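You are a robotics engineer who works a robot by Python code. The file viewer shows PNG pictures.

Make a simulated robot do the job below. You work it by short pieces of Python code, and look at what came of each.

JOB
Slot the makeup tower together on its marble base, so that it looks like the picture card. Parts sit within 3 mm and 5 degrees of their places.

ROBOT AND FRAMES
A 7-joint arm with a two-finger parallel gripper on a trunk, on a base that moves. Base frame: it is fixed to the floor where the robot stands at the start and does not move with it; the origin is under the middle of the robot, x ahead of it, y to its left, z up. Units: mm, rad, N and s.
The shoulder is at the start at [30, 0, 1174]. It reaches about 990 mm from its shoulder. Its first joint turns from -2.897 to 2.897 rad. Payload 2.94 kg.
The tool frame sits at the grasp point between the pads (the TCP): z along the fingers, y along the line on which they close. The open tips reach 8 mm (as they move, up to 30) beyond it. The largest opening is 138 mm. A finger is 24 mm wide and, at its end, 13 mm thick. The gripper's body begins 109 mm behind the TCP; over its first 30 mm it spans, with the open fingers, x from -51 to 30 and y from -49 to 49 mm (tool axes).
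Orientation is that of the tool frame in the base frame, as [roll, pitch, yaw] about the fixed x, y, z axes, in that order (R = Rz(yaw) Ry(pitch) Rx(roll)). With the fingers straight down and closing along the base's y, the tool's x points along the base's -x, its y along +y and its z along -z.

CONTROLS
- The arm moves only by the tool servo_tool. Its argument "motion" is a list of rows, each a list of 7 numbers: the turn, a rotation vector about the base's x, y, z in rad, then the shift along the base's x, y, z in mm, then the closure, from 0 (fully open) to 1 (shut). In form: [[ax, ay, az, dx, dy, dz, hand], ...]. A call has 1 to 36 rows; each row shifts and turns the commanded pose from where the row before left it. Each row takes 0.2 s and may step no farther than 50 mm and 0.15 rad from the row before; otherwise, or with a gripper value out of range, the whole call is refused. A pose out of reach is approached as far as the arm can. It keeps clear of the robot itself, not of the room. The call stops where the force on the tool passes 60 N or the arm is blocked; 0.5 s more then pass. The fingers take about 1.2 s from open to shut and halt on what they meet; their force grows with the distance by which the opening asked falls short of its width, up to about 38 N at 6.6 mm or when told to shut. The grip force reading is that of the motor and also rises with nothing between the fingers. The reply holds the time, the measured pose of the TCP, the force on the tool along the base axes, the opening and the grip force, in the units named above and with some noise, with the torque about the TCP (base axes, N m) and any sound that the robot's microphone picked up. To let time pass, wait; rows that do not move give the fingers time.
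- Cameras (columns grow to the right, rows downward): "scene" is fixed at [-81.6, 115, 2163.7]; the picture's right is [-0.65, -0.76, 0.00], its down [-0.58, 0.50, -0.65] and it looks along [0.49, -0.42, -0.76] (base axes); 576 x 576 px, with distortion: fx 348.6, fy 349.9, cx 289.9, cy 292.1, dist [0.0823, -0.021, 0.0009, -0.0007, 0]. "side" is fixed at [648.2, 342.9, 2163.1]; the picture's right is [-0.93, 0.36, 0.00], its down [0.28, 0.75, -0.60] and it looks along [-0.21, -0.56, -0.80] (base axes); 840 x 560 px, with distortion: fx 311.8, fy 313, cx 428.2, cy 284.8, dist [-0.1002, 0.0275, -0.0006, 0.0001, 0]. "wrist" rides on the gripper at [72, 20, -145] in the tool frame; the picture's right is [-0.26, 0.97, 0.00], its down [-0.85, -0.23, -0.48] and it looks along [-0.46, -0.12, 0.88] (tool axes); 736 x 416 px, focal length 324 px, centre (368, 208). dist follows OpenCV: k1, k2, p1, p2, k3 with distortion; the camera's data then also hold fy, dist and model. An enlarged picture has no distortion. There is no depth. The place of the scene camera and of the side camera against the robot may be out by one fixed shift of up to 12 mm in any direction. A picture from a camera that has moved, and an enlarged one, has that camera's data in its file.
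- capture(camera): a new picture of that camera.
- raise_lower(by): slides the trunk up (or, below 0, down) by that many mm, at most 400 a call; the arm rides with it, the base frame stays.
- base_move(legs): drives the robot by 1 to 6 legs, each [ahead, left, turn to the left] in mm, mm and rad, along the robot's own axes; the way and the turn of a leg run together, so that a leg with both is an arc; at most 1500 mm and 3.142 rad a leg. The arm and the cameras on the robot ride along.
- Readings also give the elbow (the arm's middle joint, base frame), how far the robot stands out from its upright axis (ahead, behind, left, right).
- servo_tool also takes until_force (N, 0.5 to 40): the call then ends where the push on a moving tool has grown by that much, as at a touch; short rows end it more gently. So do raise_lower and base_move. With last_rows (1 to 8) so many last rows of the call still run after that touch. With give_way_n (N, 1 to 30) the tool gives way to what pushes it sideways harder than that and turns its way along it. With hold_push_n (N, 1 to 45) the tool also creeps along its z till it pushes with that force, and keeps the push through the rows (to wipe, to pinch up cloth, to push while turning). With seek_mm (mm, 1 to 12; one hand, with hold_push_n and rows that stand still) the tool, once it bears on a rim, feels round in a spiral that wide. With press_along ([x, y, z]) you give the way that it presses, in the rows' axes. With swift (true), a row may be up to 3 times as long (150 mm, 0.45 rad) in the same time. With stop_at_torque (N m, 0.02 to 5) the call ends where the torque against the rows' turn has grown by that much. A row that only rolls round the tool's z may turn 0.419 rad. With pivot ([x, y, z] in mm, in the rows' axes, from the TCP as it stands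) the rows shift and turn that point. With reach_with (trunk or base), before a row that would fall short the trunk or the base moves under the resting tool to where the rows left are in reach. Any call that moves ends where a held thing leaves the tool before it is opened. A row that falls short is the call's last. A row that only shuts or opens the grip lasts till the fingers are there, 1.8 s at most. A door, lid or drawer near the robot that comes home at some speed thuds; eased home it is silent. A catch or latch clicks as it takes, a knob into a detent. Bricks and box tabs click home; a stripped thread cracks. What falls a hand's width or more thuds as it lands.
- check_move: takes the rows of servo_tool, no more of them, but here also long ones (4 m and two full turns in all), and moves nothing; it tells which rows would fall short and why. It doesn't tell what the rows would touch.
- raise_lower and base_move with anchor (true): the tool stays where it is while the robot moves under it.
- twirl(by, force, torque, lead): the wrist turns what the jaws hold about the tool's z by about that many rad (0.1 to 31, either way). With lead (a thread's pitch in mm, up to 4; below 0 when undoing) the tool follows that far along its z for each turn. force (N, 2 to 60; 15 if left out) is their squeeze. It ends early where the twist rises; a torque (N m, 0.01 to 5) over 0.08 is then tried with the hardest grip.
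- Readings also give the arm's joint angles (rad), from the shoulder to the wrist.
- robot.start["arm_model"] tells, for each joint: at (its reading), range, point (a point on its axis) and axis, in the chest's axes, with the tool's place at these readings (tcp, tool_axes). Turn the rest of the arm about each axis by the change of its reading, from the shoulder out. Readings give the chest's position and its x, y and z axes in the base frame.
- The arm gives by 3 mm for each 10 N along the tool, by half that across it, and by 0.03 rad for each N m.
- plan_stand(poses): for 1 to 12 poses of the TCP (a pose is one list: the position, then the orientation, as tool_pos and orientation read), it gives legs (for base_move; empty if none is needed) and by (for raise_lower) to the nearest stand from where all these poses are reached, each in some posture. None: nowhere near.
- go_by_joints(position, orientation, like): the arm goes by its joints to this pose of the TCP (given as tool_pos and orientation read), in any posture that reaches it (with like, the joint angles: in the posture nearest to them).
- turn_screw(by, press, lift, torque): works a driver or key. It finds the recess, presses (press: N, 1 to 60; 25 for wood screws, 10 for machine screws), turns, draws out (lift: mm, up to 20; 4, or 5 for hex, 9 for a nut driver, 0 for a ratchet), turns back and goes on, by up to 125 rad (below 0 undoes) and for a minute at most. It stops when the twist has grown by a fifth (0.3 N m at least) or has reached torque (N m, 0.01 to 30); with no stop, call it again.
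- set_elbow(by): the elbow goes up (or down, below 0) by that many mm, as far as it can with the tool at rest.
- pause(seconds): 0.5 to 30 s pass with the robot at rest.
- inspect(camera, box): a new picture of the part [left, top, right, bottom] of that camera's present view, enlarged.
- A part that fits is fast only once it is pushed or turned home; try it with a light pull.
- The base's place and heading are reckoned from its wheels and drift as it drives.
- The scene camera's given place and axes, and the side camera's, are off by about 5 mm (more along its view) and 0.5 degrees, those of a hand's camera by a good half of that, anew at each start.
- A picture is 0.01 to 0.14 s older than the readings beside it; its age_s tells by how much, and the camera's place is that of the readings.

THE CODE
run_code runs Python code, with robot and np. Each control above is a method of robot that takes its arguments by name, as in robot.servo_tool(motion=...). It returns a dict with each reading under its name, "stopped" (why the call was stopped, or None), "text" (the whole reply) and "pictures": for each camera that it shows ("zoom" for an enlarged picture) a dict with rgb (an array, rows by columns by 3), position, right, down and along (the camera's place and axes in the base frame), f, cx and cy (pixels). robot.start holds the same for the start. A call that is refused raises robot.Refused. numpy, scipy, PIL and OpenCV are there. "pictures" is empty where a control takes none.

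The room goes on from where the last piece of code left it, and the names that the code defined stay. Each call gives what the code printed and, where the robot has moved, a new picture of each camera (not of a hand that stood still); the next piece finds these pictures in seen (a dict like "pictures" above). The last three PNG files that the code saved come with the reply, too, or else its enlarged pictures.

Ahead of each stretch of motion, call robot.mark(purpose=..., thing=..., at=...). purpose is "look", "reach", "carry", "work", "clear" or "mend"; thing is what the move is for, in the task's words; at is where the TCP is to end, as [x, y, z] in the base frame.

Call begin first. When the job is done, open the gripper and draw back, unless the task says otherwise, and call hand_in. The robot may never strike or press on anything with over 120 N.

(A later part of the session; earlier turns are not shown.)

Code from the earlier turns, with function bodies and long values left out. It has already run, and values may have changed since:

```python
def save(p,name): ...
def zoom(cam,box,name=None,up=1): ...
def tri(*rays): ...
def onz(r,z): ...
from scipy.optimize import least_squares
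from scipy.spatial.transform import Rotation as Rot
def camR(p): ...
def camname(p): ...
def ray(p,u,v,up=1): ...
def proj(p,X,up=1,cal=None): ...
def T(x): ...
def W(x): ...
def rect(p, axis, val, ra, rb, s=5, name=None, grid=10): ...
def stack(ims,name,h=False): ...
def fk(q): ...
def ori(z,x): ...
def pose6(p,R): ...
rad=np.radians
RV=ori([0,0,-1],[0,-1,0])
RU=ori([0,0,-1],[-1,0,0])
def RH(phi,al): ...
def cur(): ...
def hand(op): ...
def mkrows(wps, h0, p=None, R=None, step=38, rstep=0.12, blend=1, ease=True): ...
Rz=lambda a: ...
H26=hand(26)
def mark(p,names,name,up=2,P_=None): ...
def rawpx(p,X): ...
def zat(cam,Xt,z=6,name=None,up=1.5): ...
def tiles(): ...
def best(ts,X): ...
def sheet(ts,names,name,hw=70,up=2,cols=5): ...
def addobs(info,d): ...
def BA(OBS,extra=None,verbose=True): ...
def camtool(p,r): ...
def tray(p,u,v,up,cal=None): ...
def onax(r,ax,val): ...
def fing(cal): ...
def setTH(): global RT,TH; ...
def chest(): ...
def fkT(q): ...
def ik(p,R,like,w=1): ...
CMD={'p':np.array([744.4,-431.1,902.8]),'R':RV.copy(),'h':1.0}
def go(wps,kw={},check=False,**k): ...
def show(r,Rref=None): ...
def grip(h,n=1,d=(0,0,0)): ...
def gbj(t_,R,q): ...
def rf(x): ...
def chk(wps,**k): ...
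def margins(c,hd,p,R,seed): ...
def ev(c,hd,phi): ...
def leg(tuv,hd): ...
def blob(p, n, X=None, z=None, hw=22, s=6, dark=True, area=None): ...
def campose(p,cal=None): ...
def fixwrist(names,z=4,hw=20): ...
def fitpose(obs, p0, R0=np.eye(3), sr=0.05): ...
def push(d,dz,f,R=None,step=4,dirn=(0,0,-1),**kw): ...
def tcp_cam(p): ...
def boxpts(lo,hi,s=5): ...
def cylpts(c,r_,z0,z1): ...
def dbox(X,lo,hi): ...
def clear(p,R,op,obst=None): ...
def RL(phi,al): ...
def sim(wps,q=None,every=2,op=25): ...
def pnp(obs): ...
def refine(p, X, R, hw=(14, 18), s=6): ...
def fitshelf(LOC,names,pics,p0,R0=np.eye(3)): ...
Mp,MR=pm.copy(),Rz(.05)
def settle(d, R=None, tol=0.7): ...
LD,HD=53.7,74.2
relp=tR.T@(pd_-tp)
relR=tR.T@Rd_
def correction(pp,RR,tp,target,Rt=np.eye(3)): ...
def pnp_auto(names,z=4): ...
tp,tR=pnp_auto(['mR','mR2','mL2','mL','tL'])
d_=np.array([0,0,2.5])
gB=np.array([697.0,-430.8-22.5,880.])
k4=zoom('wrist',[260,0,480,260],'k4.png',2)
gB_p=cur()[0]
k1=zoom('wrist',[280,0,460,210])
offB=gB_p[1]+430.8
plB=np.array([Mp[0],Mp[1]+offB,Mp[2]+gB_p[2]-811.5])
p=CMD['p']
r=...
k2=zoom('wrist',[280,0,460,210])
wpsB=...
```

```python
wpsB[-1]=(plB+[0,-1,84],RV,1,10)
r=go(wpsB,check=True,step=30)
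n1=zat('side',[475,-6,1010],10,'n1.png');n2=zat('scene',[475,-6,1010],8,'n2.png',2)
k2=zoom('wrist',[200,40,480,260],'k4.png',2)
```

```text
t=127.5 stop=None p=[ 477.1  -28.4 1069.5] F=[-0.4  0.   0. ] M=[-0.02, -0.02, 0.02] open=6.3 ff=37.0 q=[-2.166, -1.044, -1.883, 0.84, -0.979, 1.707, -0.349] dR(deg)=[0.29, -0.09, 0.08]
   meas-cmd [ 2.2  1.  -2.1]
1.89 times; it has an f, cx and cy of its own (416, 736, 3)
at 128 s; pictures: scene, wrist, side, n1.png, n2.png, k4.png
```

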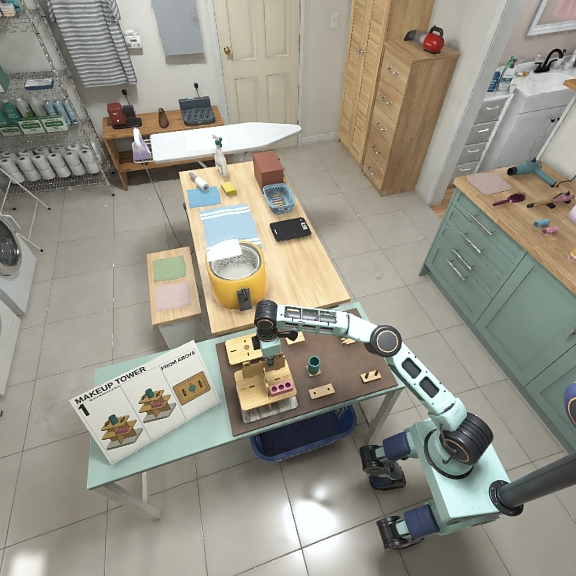

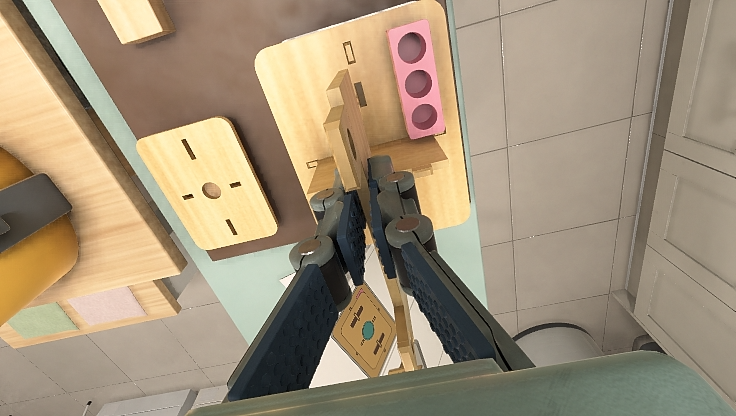

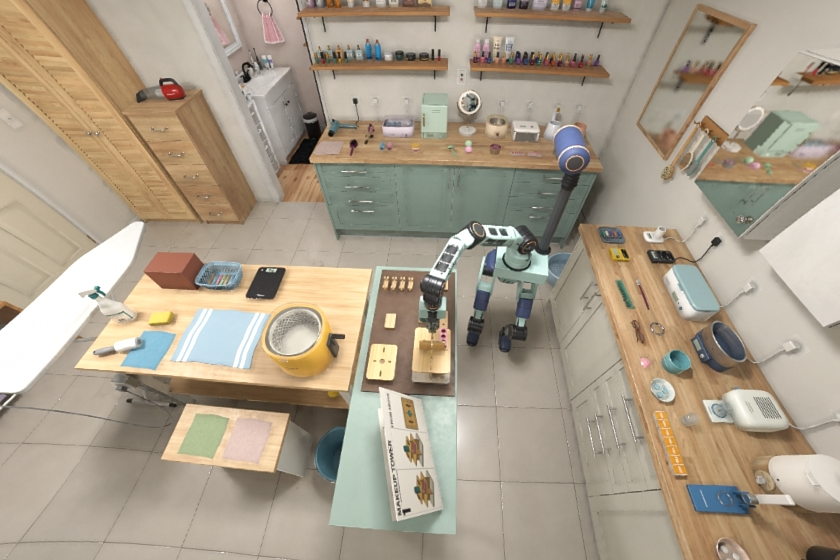

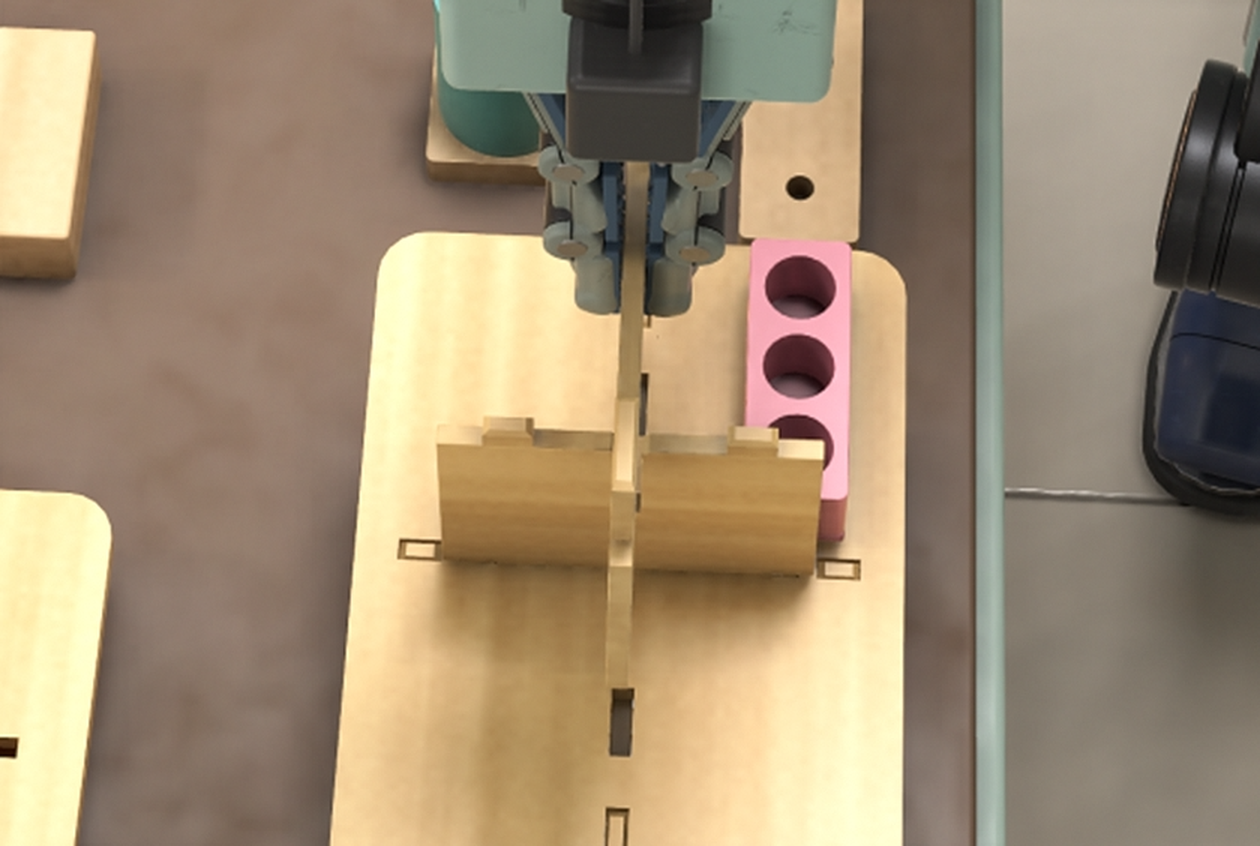

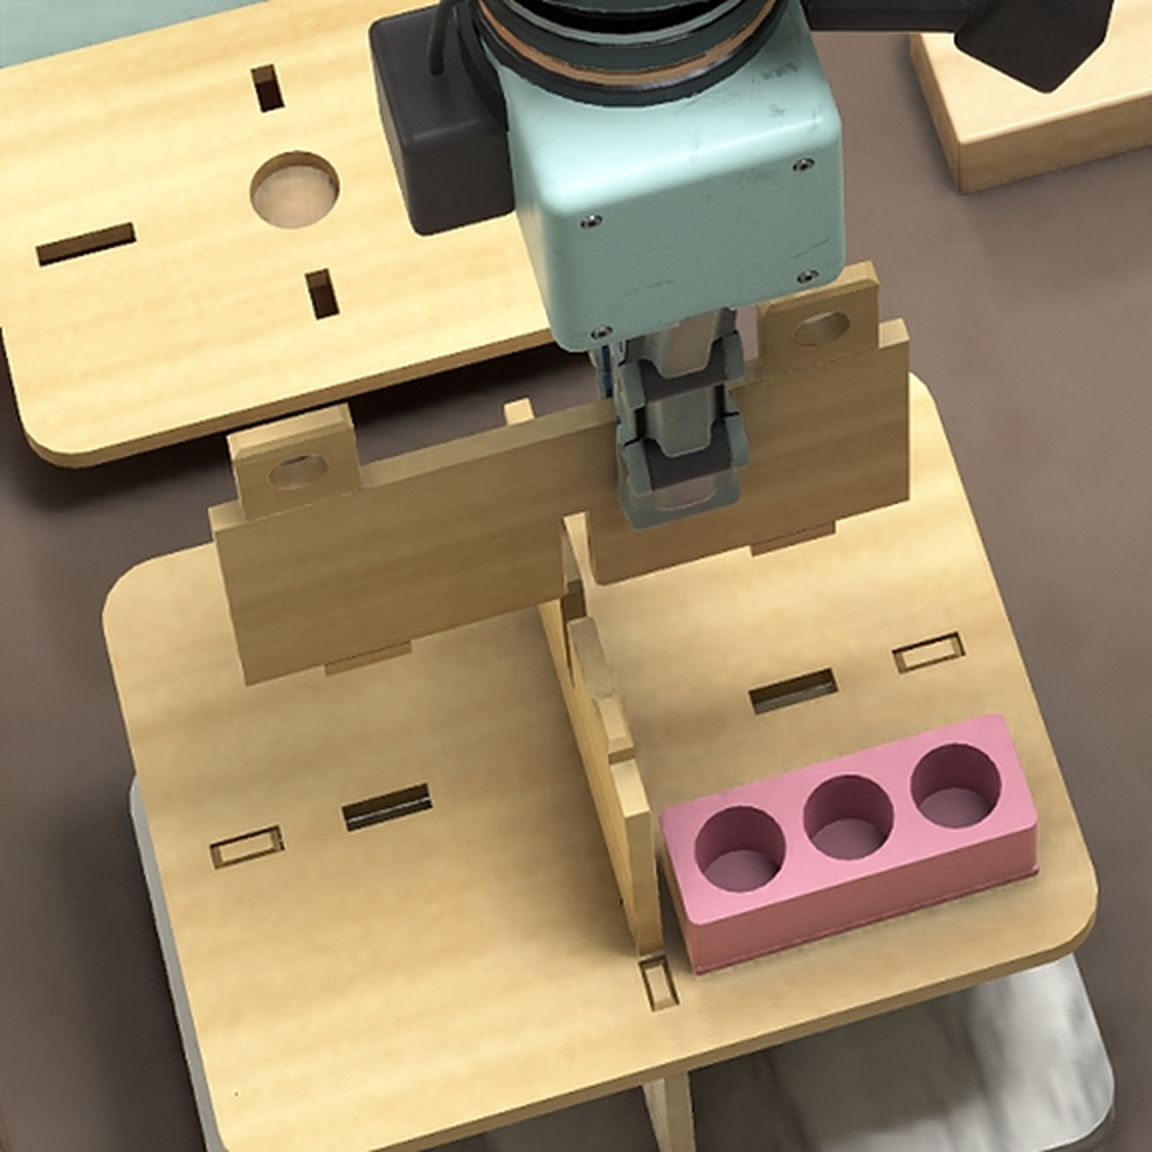

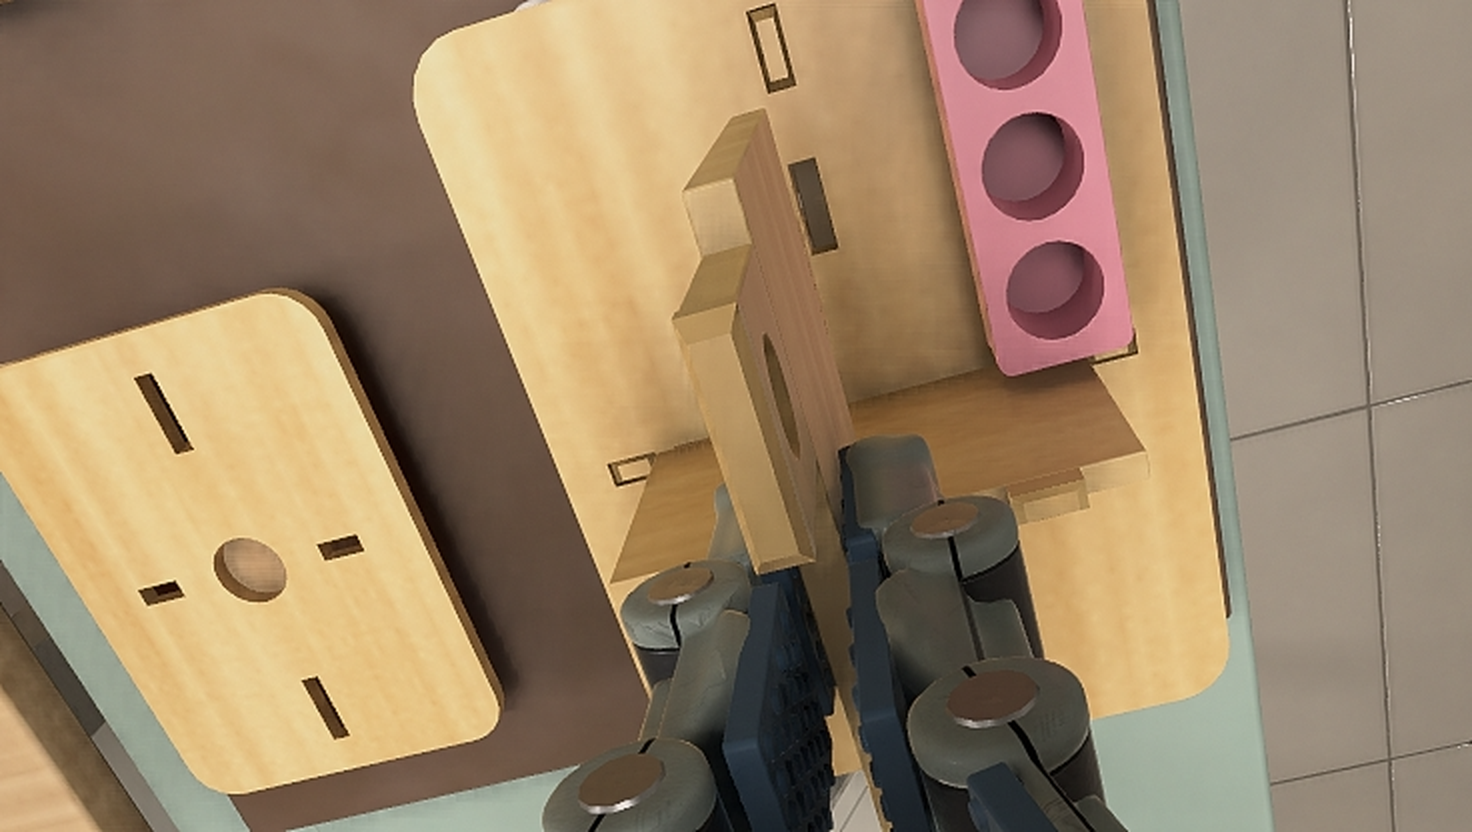

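```python
pnp([('mR',k2,771,49,2),('mR2',k2,813,206,2),('mF',k2,632,470,2),('tR',k2,164.5,413.5,2),('tL',k2,325.5,708,2),('tF',k2,162,593,2),('tN',k2,340.5,547.5,2)])
LB=77.8
ob=[([-3,LB,HD],n2,214,533,2),([-3,-LB,HD],n2,910,341,2),([-3,LB,0],n2,246,686,2),([-3,-LB,0],n2,909,499,2),([-3,57.8,HD+15.3],n2,298.5,470.5,2),([-3,-57.8,HD+15.3],n2,820,327,2),
([3,LB,HD],n1,609,566,1.5),([-3,LB,HD],n1,632,567,1.5),([3,LB,0],n1,607,687,1.5),([-3,LB,0],n1,628,688,1.5),([0,57.8,HD+30],n1,625,441,1.5)]
obw=[([3,-LB,HD],k2,684,190,2),([-3,-LB,HD],k2,734,177,2),([-3,-LB,0],k2,765,109,2),([3,-LB,0],k2,733,118,2),([0,-57.8,HD+30],k2,740,458,2)]
pb_,Rb_=fitpose(ob,Mp+[0,0,83]);pb_,Rb_=fitpose(ob+obw,Mp+[0,0,83])
od=[([LD,3,HD],n1,437,443,1.5),([-LD,3,HD],n1,824,459,1.5),([LD,3,0],n1,443,560,1.5),([-LD,3,0],n1,814,575,1.5),
([-LD,3,HD],n2,625,818,2),([-LD,-3,HD],n2,650,811,2),([-LD,3,0],n2,639,955,2),([-LD,-3,0],n2,662,949,2),([LD,0,HD],n2,515.5,401,2),
([-LD,-3,HD],k2,1145,450,2),([LD,-3,HD],k2,611,583,2),([LD,-3,0],k2,656,452,2)]
pd_,Rd_=fitpose(od,Mp);print('D slot',pd_+Rd_@[0,0,HD])
tp,tR=tcp_cam(k2);relp=tR.T@(pb_-tp);relR=tR.T@Rb_;print(relp,tp)
```

```text
view corr [-1.5  0.3 -0.7] [-0.1, -0.25, 0.24] res [0.16, 0.18, 0.39, 0.06, 0.1, 0.15, 0.19]
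pos [476.21, -8.28, 1003.13] rot deg [0.21, -0.23, 0.53] res [0.8, 2.6, 2.2, 0.4, 2.8, 1.9, 2.2, 2.1, 1.8, 1.3, 2.4]
pos [475.32, -7.63, 1004.62] rot deg [0.0, -0.27, 0.01] res [3.7, 4.0, 2.4, 2.7, 4.4, 4.8, 1.0, 0.8, 1.2, 1.0, 0.9, 3.9, 0.9, 4.0, 2.0, 1.2]
pos [474.94, -6.51, 921.37] rot deg [-0.07, -0.06, 0.33] res [0.7, 0.6, 1.2, 0.5, 2.0, 1.1, 1.1, 0.9, 2.1, 0.8, 5.8, 0.8]
D slot [474.9  -6.4 995.6]
[-21.   -0.1  65.5] [ 475.1  -28.7 1070.1]
at 128 s; pictures: none, as the robot has not moved
```

```python
def fitfree(obs,p0):
    rs=[ray(*o[1:]) for o in obs]
    def loc(o,x):
        l=np.array(o[0],float)
        if abs(l[1])>70:l[1]+=np.sign(l[1])*x[6];l[2]+=x[7]*(l[2]>0)
        else:l[1]+=np.sign(l[1])*x[8];l[2]+=x[7]+(x[9] if l[2]<95 else x[10])
        return l
    def f(x):
        R=Rot.from_rotvec(x[3:6]).as_matrix()
        return np.concatenate([np.cross(W(x[:3]+R@loc(o,x))-a,d)/.3 for o,(a,d) in zip(obs,rs)]+[x[3:6]/.02,x[6:]/1.5])
    s=least_squares(f,np.concatenate([p0,np.zeros(8)]),x_scale=[1,1,1,.01,.01,.01,1,1,1,1,1]);x=s.x
    print(x[:3].round(2).tolist(),np.degrees(x[3:6]).round(2).tolist(),x[6:].round(2).tolist(),np.linalg.norm(s.fun[:-8].reshape(-1,3),axis=1).round(1).tolist())
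    return x[:3],Rot.from_rotvec(x[3:6]).as_matrix()
fitfree(ob,pb_);pb_,Rb_=fitfree(ob+obw,pb_)
stack([rect(n2,'u',472.7,(85,-95),(1115,980),6,grid=10)],'r1.png')
```

```text
[476.16, -8.19, 1003.45] [0.38, -0.34, 0.5] [0.36, -0.75, 0.09, 1.86, -1.15] [1.8, 0.5, 2.0, 0.5, 0.7, 0.1, 1.2, 1.0, 1.5, 0.7, 0.7]
[475.51, -7.93, 1004.43] [-0.01, -0.41, 0.07] [-0.05, -0.24, -0.08, 1.99, -0.17] [2.5, 3.4, 1.4, 1.8, 2.7, 2.7, 1.3, 1.3, 2.0, 1.7, 1.2, 2.3, 1.5, 2.0, 2.2, 1.3]
at 128 s; pictures: r1.png
```

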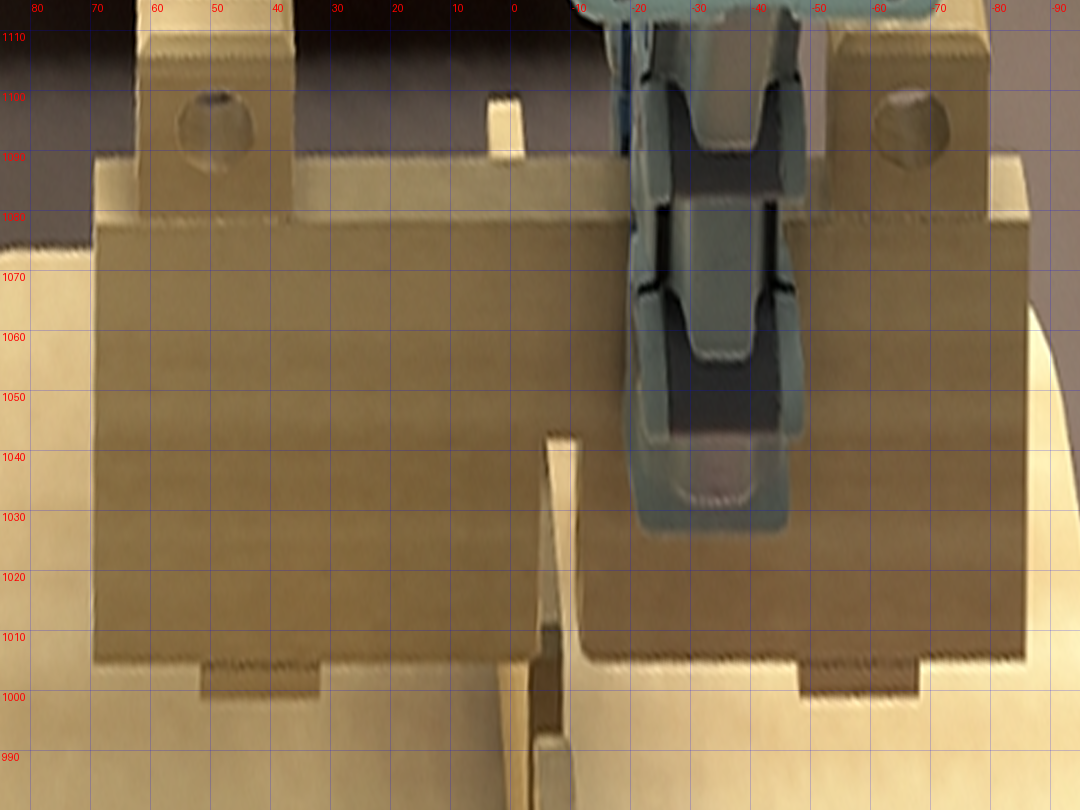

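```python
pb_=np.array([475.8,-8.15,1004.3]);Rb_=Rot.from_rotvec(rad([0,-.35,.2])).as_matrix();relp=tR.T@(pb_-tp);relR=tR.T@Rb_
d,dR=correction(pb_,Rb_,tp,np.array([474.9,-6.3,999.0]),Rz(.1));print(d)
r=go([(CMD['p']+d,dR@CMD['R'],1,3)],kw=dict(until_force=4),ease=False)
def partnow(names):
    tp,tR=pnp_auto(names);pp,RR=tp+tR@relp,tR@relR
    print('part',pp,np.degrees(Rot.from_matrix(RR).as_rotvec()).round(2).tolist());return pp,RR,tp
pp,RR,tp=partnow(['mR','tR','tL','tF','tN'])
n2=zat('scene',[475,-6,1010],8);rect(n2,'u',471.9,(85,-95),(1115,980),6,'r1.png');n1=zat('side',[475,-6,1010],14,'n1.png')
```

```text
[-0.5  1.9 -5.3]
t=128.4 stop=None p=[ 475.1  -26.3 1065.9] F=[ 0.4 -0.7 -0.1] M=[-0.05, 0.01, -0.01] open=6.3 ff=37.2 q=[-2.169, -1.054, -1.885, 0.831, -0.977, 1.705, -0.353] dR(deg)=[0.34, 0.2, 0.18]
   meas-cmd [ 0.7  1.2 -0.4]
view corr [-0.9  0.2 -0.5] [0.13, -0.01, 0.13] res [0.03, 0.07, 0.05, 0.14, 0.15]
part [ 475.3   -5.7 1000.7] [0.33, 0.41, 0.16]
at 128 s; pictures: scene, wrist, side, r1.png, n1.png
```

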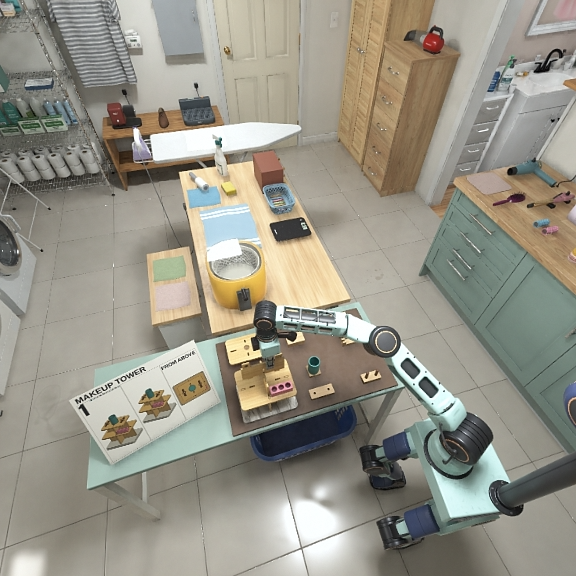

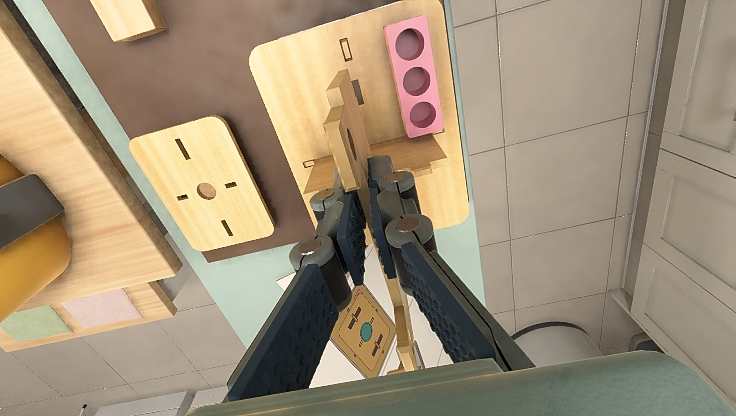

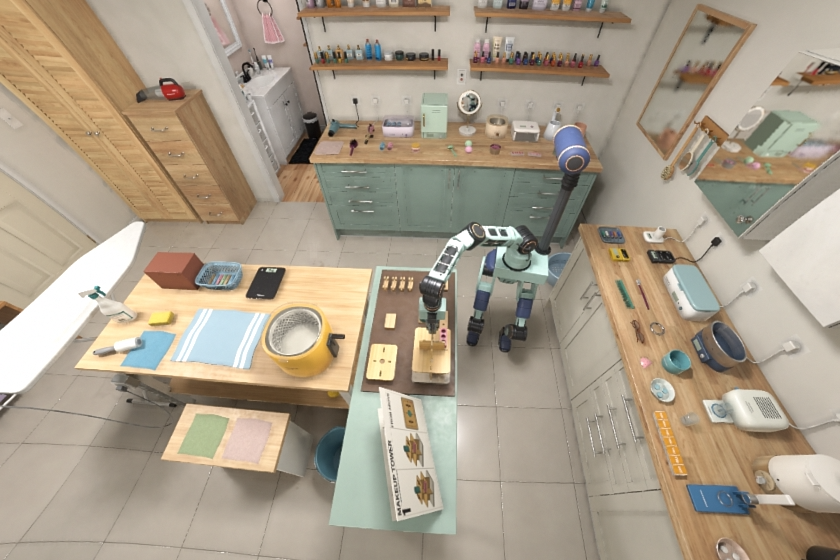

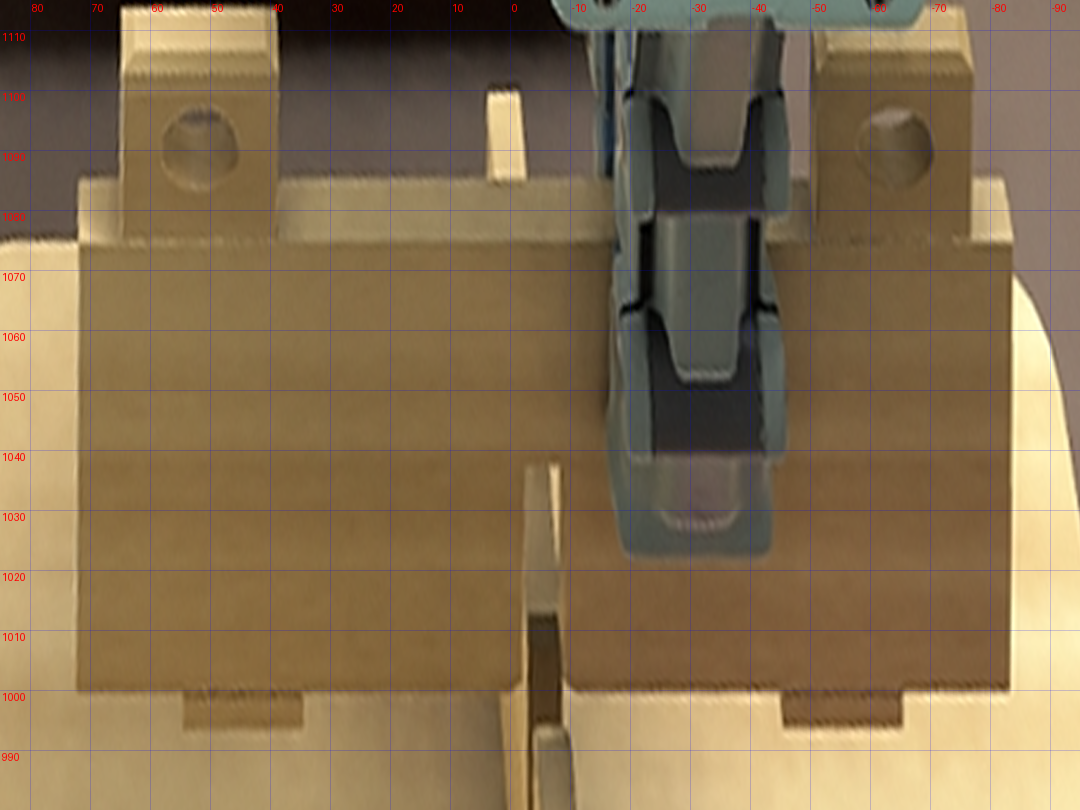

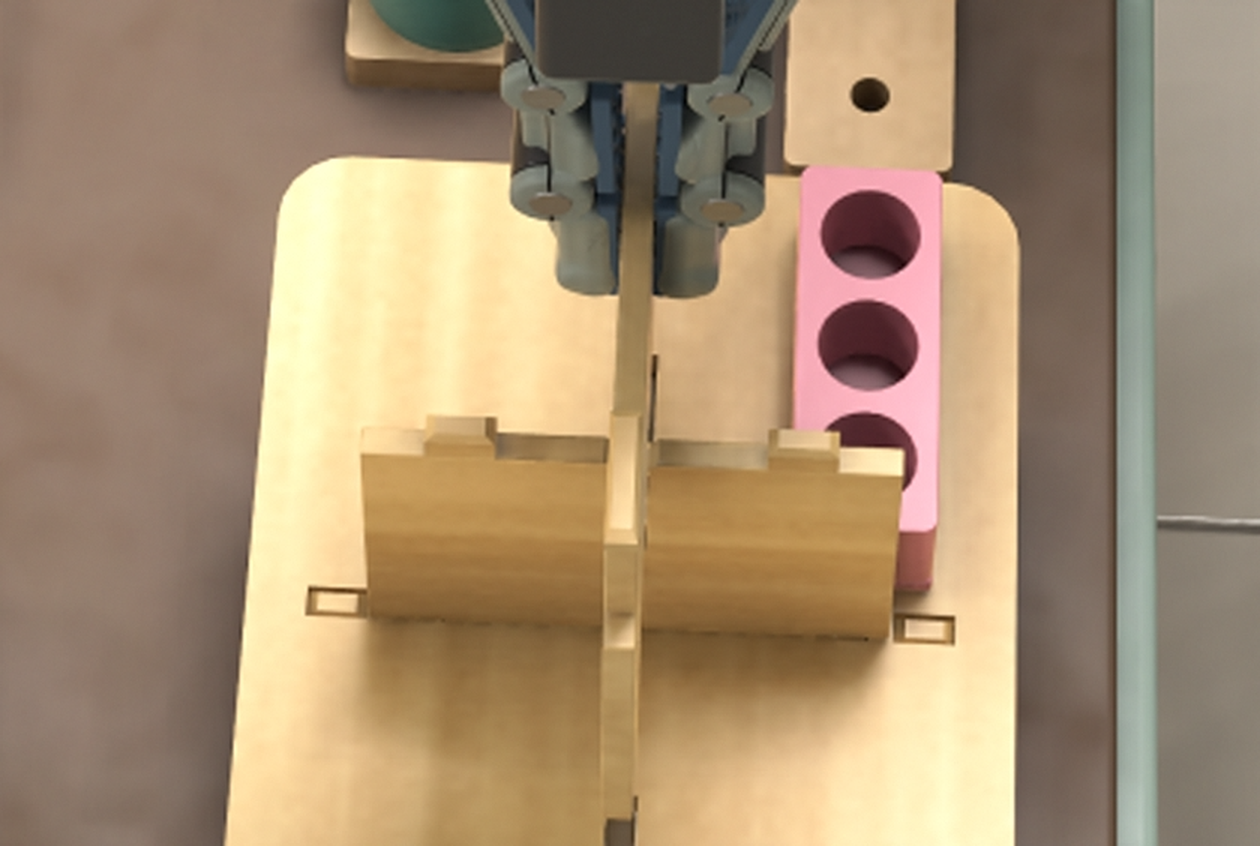

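```python
r=push(np.array([-.4,-.4,0]),66,5,Rot.from_rotvec(rad([-.15,-.2,0])).as_matrix()@CMD['R'],step=5)
pp,RR,tp=partnow(['mR','tR','tL','tF','tN'])
n2=zat('scene',[475,-6,960],8);rect(n2,'u',471.9,(85,-95),(1050,915),6,'r1.png');n1=zat('side',[475,-6,960],12,'n1.png')
```

```text
t=131.8 stop=None p=[ 474.9  -27.5 1000.2] F=[-0.3  0.3 -0.5] M=[0.02, -0.0, 0.01] open=6.3 ff=37.2 q=[-2.117, -1.108, -1.904, 0.986, -1.009, 1.578, -0.286] dR(deg)=[-0.25, 0.06, 0.18]
  moved [ -0.1  -1.2 -65.7]
mR not found
view corr [-2.9  0.  -0.3] [0.17, -0.11, 0.09] res [0.02, 0.07, 0.09, 0.1]
part [474.3  -7.5 934.7] [-0.33, -0.09, 0.19]
at 132 s; pictures: scene, wrist, side, r1.png, n1.png
```

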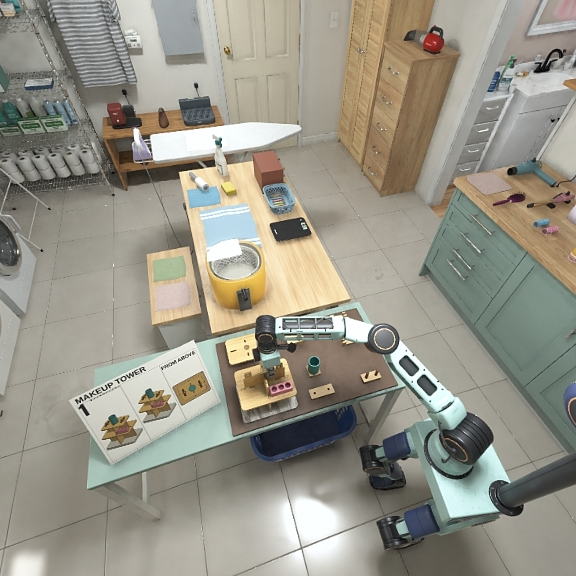

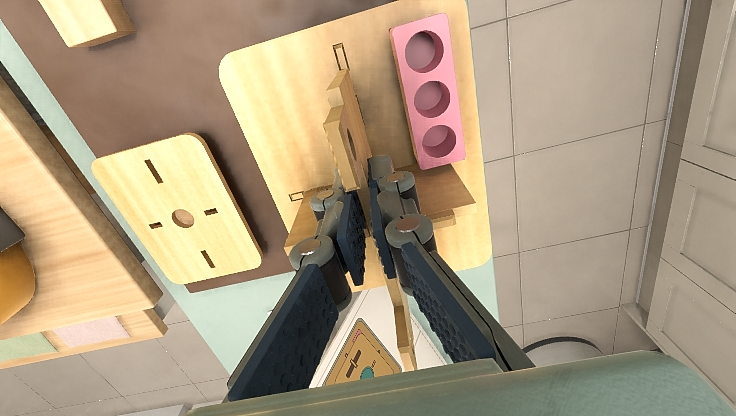

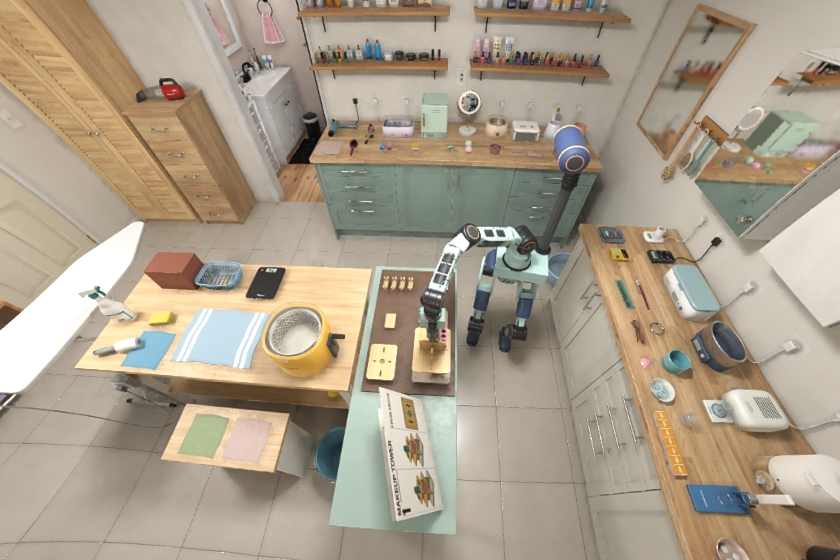

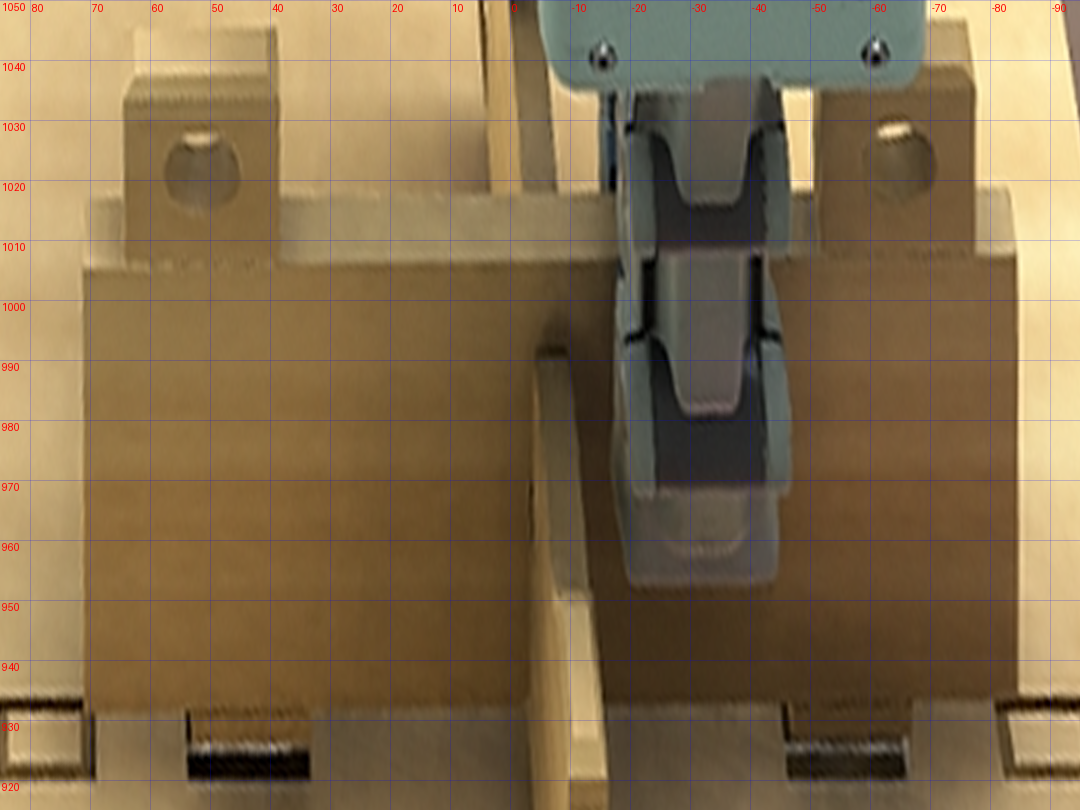

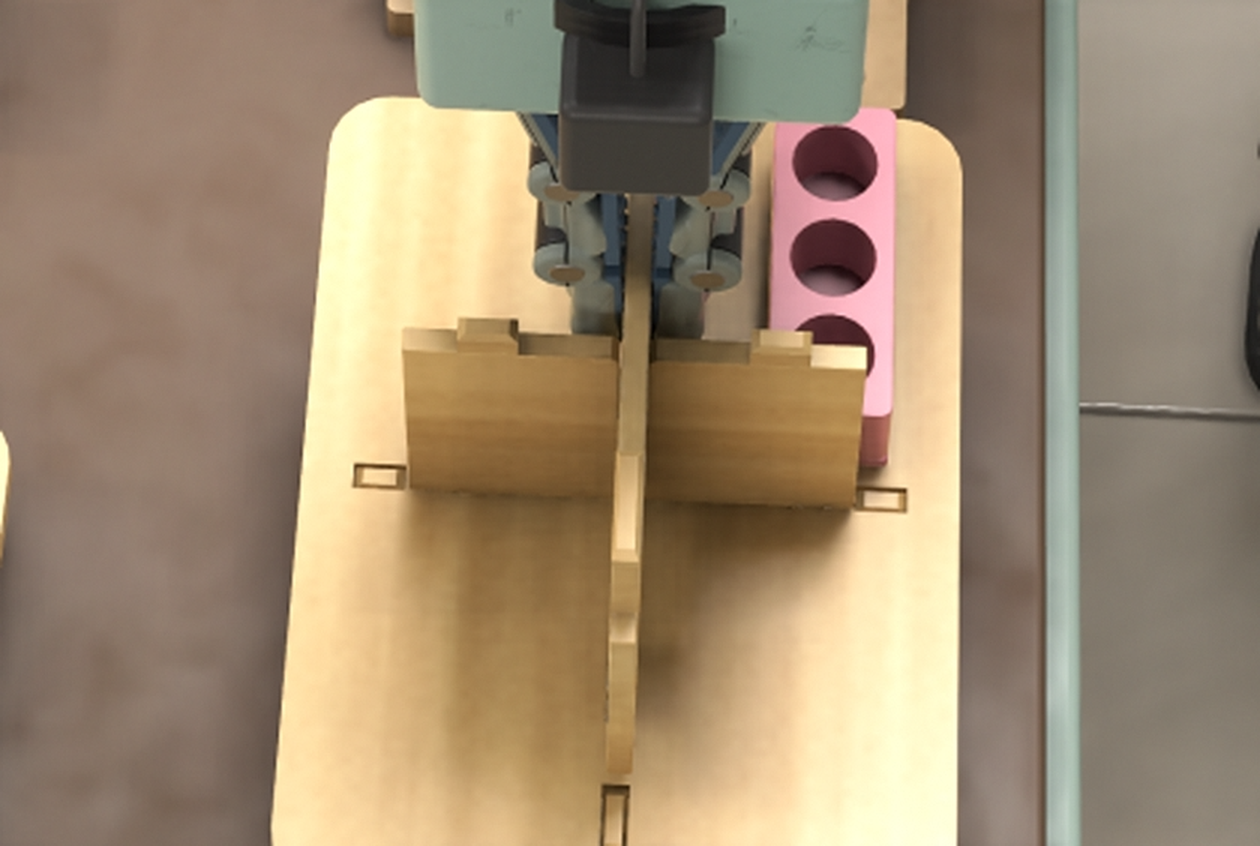

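```python
import inspect as _i
print(cur()); print(CMD)
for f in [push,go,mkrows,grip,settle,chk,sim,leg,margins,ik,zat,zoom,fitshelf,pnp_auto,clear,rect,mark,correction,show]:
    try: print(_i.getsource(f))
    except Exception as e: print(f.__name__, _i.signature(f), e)
```

```text
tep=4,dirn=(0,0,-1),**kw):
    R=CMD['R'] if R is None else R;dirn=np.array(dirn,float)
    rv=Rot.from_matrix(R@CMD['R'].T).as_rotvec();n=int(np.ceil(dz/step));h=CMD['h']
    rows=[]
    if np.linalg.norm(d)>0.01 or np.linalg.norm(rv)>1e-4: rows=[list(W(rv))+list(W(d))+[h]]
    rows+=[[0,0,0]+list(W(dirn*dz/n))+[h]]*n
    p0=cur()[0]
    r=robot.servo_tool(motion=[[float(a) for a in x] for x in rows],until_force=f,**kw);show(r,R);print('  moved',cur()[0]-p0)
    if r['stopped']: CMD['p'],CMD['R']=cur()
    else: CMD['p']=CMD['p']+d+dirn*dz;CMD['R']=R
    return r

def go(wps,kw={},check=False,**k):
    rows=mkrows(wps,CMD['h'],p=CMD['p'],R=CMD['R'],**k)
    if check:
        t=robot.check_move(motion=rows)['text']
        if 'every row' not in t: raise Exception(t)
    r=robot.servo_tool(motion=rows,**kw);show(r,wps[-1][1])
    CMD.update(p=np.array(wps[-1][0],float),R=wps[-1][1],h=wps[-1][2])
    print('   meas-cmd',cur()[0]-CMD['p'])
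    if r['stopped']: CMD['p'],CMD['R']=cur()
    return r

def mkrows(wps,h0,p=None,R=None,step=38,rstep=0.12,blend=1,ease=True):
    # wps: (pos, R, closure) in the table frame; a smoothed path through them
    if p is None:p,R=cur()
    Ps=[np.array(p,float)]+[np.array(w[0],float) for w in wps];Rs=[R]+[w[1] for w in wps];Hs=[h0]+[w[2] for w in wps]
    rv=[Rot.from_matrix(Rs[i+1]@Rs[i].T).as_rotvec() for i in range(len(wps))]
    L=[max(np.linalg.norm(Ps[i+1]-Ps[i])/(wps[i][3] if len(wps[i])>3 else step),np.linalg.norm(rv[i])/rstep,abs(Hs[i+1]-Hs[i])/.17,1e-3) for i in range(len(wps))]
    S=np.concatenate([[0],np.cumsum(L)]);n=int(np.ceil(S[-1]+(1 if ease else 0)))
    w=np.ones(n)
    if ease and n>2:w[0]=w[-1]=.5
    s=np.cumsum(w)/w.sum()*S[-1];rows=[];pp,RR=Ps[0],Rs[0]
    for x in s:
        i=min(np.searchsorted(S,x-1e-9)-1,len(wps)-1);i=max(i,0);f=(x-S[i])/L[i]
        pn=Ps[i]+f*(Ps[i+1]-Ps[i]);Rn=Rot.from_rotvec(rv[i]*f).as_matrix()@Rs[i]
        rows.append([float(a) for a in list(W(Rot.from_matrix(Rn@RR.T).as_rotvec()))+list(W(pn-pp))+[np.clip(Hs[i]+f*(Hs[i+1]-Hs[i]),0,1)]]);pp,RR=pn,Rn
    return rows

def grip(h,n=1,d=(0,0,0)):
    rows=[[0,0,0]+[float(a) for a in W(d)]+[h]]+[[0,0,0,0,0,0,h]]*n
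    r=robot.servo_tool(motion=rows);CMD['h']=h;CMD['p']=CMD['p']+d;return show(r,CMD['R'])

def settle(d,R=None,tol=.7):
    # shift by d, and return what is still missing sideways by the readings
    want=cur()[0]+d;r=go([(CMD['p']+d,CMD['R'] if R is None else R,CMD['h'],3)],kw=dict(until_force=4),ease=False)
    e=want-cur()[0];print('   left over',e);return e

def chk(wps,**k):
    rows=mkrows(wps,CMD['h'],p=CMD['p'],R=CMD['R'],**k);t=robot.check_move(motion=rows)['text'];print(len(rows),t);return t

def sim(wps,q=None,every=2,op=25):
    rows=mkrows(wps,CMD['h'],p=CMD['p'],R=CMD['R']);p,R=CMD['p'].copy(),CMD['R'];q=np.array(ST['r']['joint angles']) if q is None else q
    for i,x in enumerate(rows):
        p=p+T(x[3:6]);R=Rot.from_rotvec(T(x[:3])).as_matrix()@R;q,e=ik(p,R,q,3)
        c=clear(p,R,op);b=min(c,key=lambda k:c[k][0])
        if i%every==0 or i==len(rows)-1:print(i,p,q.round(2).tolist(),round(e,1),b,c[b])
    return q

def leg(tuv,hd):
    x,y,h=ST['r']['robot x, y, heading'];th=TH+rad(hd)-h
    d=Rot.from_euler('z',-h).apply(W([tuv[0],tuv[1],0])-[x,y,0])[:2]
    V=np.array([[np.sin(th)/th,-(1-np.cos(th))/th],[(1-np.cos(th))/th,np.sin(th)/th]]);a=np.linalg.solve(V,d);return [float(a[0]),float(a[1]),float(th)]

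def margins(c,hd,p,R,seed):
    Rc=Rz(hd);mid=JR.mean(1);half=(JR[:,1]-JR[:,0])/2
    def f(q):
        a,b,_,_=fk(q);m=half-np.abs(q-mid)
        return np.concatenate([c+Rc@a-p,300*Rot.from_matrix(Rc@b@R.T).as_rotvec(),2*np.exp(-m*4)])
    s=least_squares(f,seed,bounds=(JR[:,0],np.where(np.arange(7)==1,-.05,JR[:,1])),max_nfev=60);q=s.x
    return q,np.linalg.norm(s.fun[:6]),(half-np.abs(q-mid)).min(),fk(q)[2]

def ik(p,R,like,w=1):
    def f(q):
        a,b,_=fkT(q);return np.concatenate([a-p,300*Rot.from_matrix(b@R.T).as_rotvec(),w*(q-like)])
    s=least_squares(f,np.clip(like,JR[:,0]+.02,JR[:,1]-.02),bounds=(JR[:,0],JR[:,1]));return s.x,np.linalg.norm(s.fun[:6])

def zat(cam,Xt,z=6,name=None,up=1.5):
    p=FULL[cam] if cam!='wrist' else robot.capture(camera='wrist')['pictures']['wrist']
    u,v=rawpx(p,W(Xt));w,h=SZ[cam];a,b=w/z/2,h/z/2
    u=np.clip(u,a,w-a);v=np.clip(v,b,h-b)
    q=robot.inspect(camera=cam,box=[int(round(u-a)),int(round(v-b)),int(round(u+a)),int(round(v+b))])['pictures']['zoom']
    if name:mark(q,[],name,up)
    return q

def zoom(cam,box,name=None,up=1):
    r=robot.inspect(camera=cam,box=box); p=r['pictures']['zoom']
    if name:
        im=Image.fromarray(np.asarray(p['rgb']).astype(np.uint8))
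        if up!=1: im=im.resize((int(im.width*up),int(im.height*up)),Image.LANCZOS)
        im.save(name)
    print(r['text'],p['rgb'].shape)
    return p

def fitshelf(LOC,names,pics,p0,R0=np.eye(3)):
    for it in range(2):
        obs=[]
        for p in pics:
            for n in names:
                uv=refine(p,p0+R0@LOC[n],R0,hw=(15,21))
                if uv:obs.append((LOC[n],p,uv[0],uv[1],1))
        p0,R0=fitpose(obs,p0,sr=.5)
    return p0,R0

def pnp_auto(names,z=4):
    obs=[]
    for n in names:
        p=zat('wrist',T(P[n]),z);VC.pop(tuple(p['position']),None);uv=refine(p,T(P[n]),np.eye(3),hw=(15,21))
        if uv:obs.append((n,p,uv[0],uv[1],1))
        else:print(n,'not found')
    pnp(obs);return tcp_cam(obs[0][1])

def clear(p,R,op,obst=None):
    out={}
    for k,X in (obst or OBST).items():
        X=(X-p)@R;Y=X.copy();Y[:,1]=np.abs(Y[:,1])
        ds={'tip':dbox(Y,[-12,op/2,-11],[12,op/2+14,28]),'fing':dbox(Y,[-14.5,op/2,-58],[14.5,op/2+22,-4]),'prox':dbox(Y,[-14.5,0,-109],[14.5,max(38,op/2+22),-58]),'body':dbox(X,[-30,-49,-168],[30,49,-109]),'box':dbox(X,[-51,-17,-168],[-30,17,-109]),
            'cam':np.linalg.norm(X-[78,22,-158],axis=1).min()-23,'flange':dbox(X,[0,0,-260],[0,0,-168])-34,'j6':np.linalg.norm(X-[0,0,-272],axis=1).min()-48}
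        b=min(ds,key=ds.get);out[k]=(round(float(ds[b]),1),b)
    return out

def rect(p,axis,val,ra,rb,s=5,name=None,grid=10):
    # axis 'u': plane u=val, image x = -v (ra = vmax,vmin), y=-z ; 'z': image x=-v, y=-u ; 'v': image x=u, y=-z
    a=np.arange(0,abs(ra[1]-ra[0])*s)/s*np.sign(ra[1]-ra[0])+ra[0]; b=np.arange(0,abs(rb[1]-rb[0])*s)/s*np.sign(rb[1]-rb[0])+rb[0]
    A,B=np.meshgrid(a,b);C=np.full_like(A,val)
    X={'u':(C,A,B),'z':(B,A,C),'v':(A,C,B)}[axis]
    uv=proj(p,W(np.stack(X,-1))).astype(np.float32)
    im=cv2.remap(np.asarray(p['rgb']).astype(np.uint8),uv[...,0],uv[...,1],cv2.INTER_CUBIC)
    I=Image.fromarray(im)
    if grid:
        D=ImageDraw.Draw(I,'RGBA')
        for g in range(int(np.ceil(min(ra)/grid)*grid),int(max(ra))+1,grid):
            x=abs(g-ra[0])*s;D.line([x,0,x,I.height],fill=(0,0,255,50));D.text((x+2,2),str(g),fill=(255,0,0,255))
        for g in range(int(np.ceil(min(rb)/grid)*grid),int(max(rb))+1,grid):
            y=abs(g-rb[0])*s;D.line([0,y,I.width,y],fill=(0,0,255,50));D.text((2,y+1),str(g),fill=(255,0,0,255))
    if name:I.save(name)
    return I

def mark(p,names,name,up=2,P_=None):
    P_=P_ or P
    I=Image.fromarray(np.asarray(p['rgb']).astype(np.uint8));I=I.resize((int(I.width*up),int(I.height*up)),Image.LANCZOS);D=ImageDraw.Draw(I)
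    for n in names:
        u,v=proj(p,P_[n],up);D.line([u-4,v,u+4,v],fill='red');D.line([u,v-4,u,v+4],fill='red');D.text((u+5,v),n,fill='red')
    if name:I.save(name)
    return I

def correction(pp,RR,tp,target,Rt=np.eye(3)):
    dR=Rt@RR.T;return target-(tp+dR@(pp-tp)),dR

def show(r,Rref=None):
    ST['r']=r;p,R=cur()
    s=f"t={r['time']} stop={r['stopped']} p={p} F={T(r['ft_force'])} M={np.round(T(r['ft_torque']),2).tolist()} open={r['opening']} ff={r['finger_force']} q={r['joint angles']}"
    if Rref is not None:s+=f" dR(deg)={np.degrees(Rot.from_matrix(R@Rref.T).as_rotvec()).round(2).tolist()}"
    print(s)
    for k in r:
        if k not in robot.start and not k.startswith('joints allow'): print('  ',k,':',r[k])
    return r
at 132 s; pictures: none, as the robot has not moved
```

```python
print(cur(),CMD)
robot.mark(purpose="work",thing="upper long panel with the eyed tabs",at=[float(a) for a in W([475.3,-27.1,987])])
Rn=Rot.from_rotvec([rad(.2),0,0]).as_matrix()@CMD['R']
r=push(np.array([.4,.4,0]),17,10,Rn,step=2.5)
z1=zat('side',[475,-6,960],6,'a.png');z2=zat('scene',[475,-6,960],6,'b.png')
```

```text
(array([ 474.9,  -27.5, 1000.2]), array([[ 0., -1., -0.],
       [-1., -0., -0.],
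       [ 0.,  0., -1.]])) {'p': array([ 473.9,  -27.9, 1000.3]), 'R': array([[-0., -1., -0.],
       [-1.,  0., -0.],
       [ 0.,  0., -1.]]), 'h': 1}
t=133.6 stop=None p=[475.4 -28.4 987.8] F=[ 0.1 -1.   7.4] M=[-0.21, 0.03, 0.03] open=6.3 ff=36.3 q=[-2.105, -1.121, -1.908, 1.018, -1.016, 1.548, -0.274] dR(deg)=[0.01, -0.24, 0.18]
  moved [  0.5  -0.9 -12.4]
at 134 s; pictures: scene, wrist, side, a.png, b.png
```

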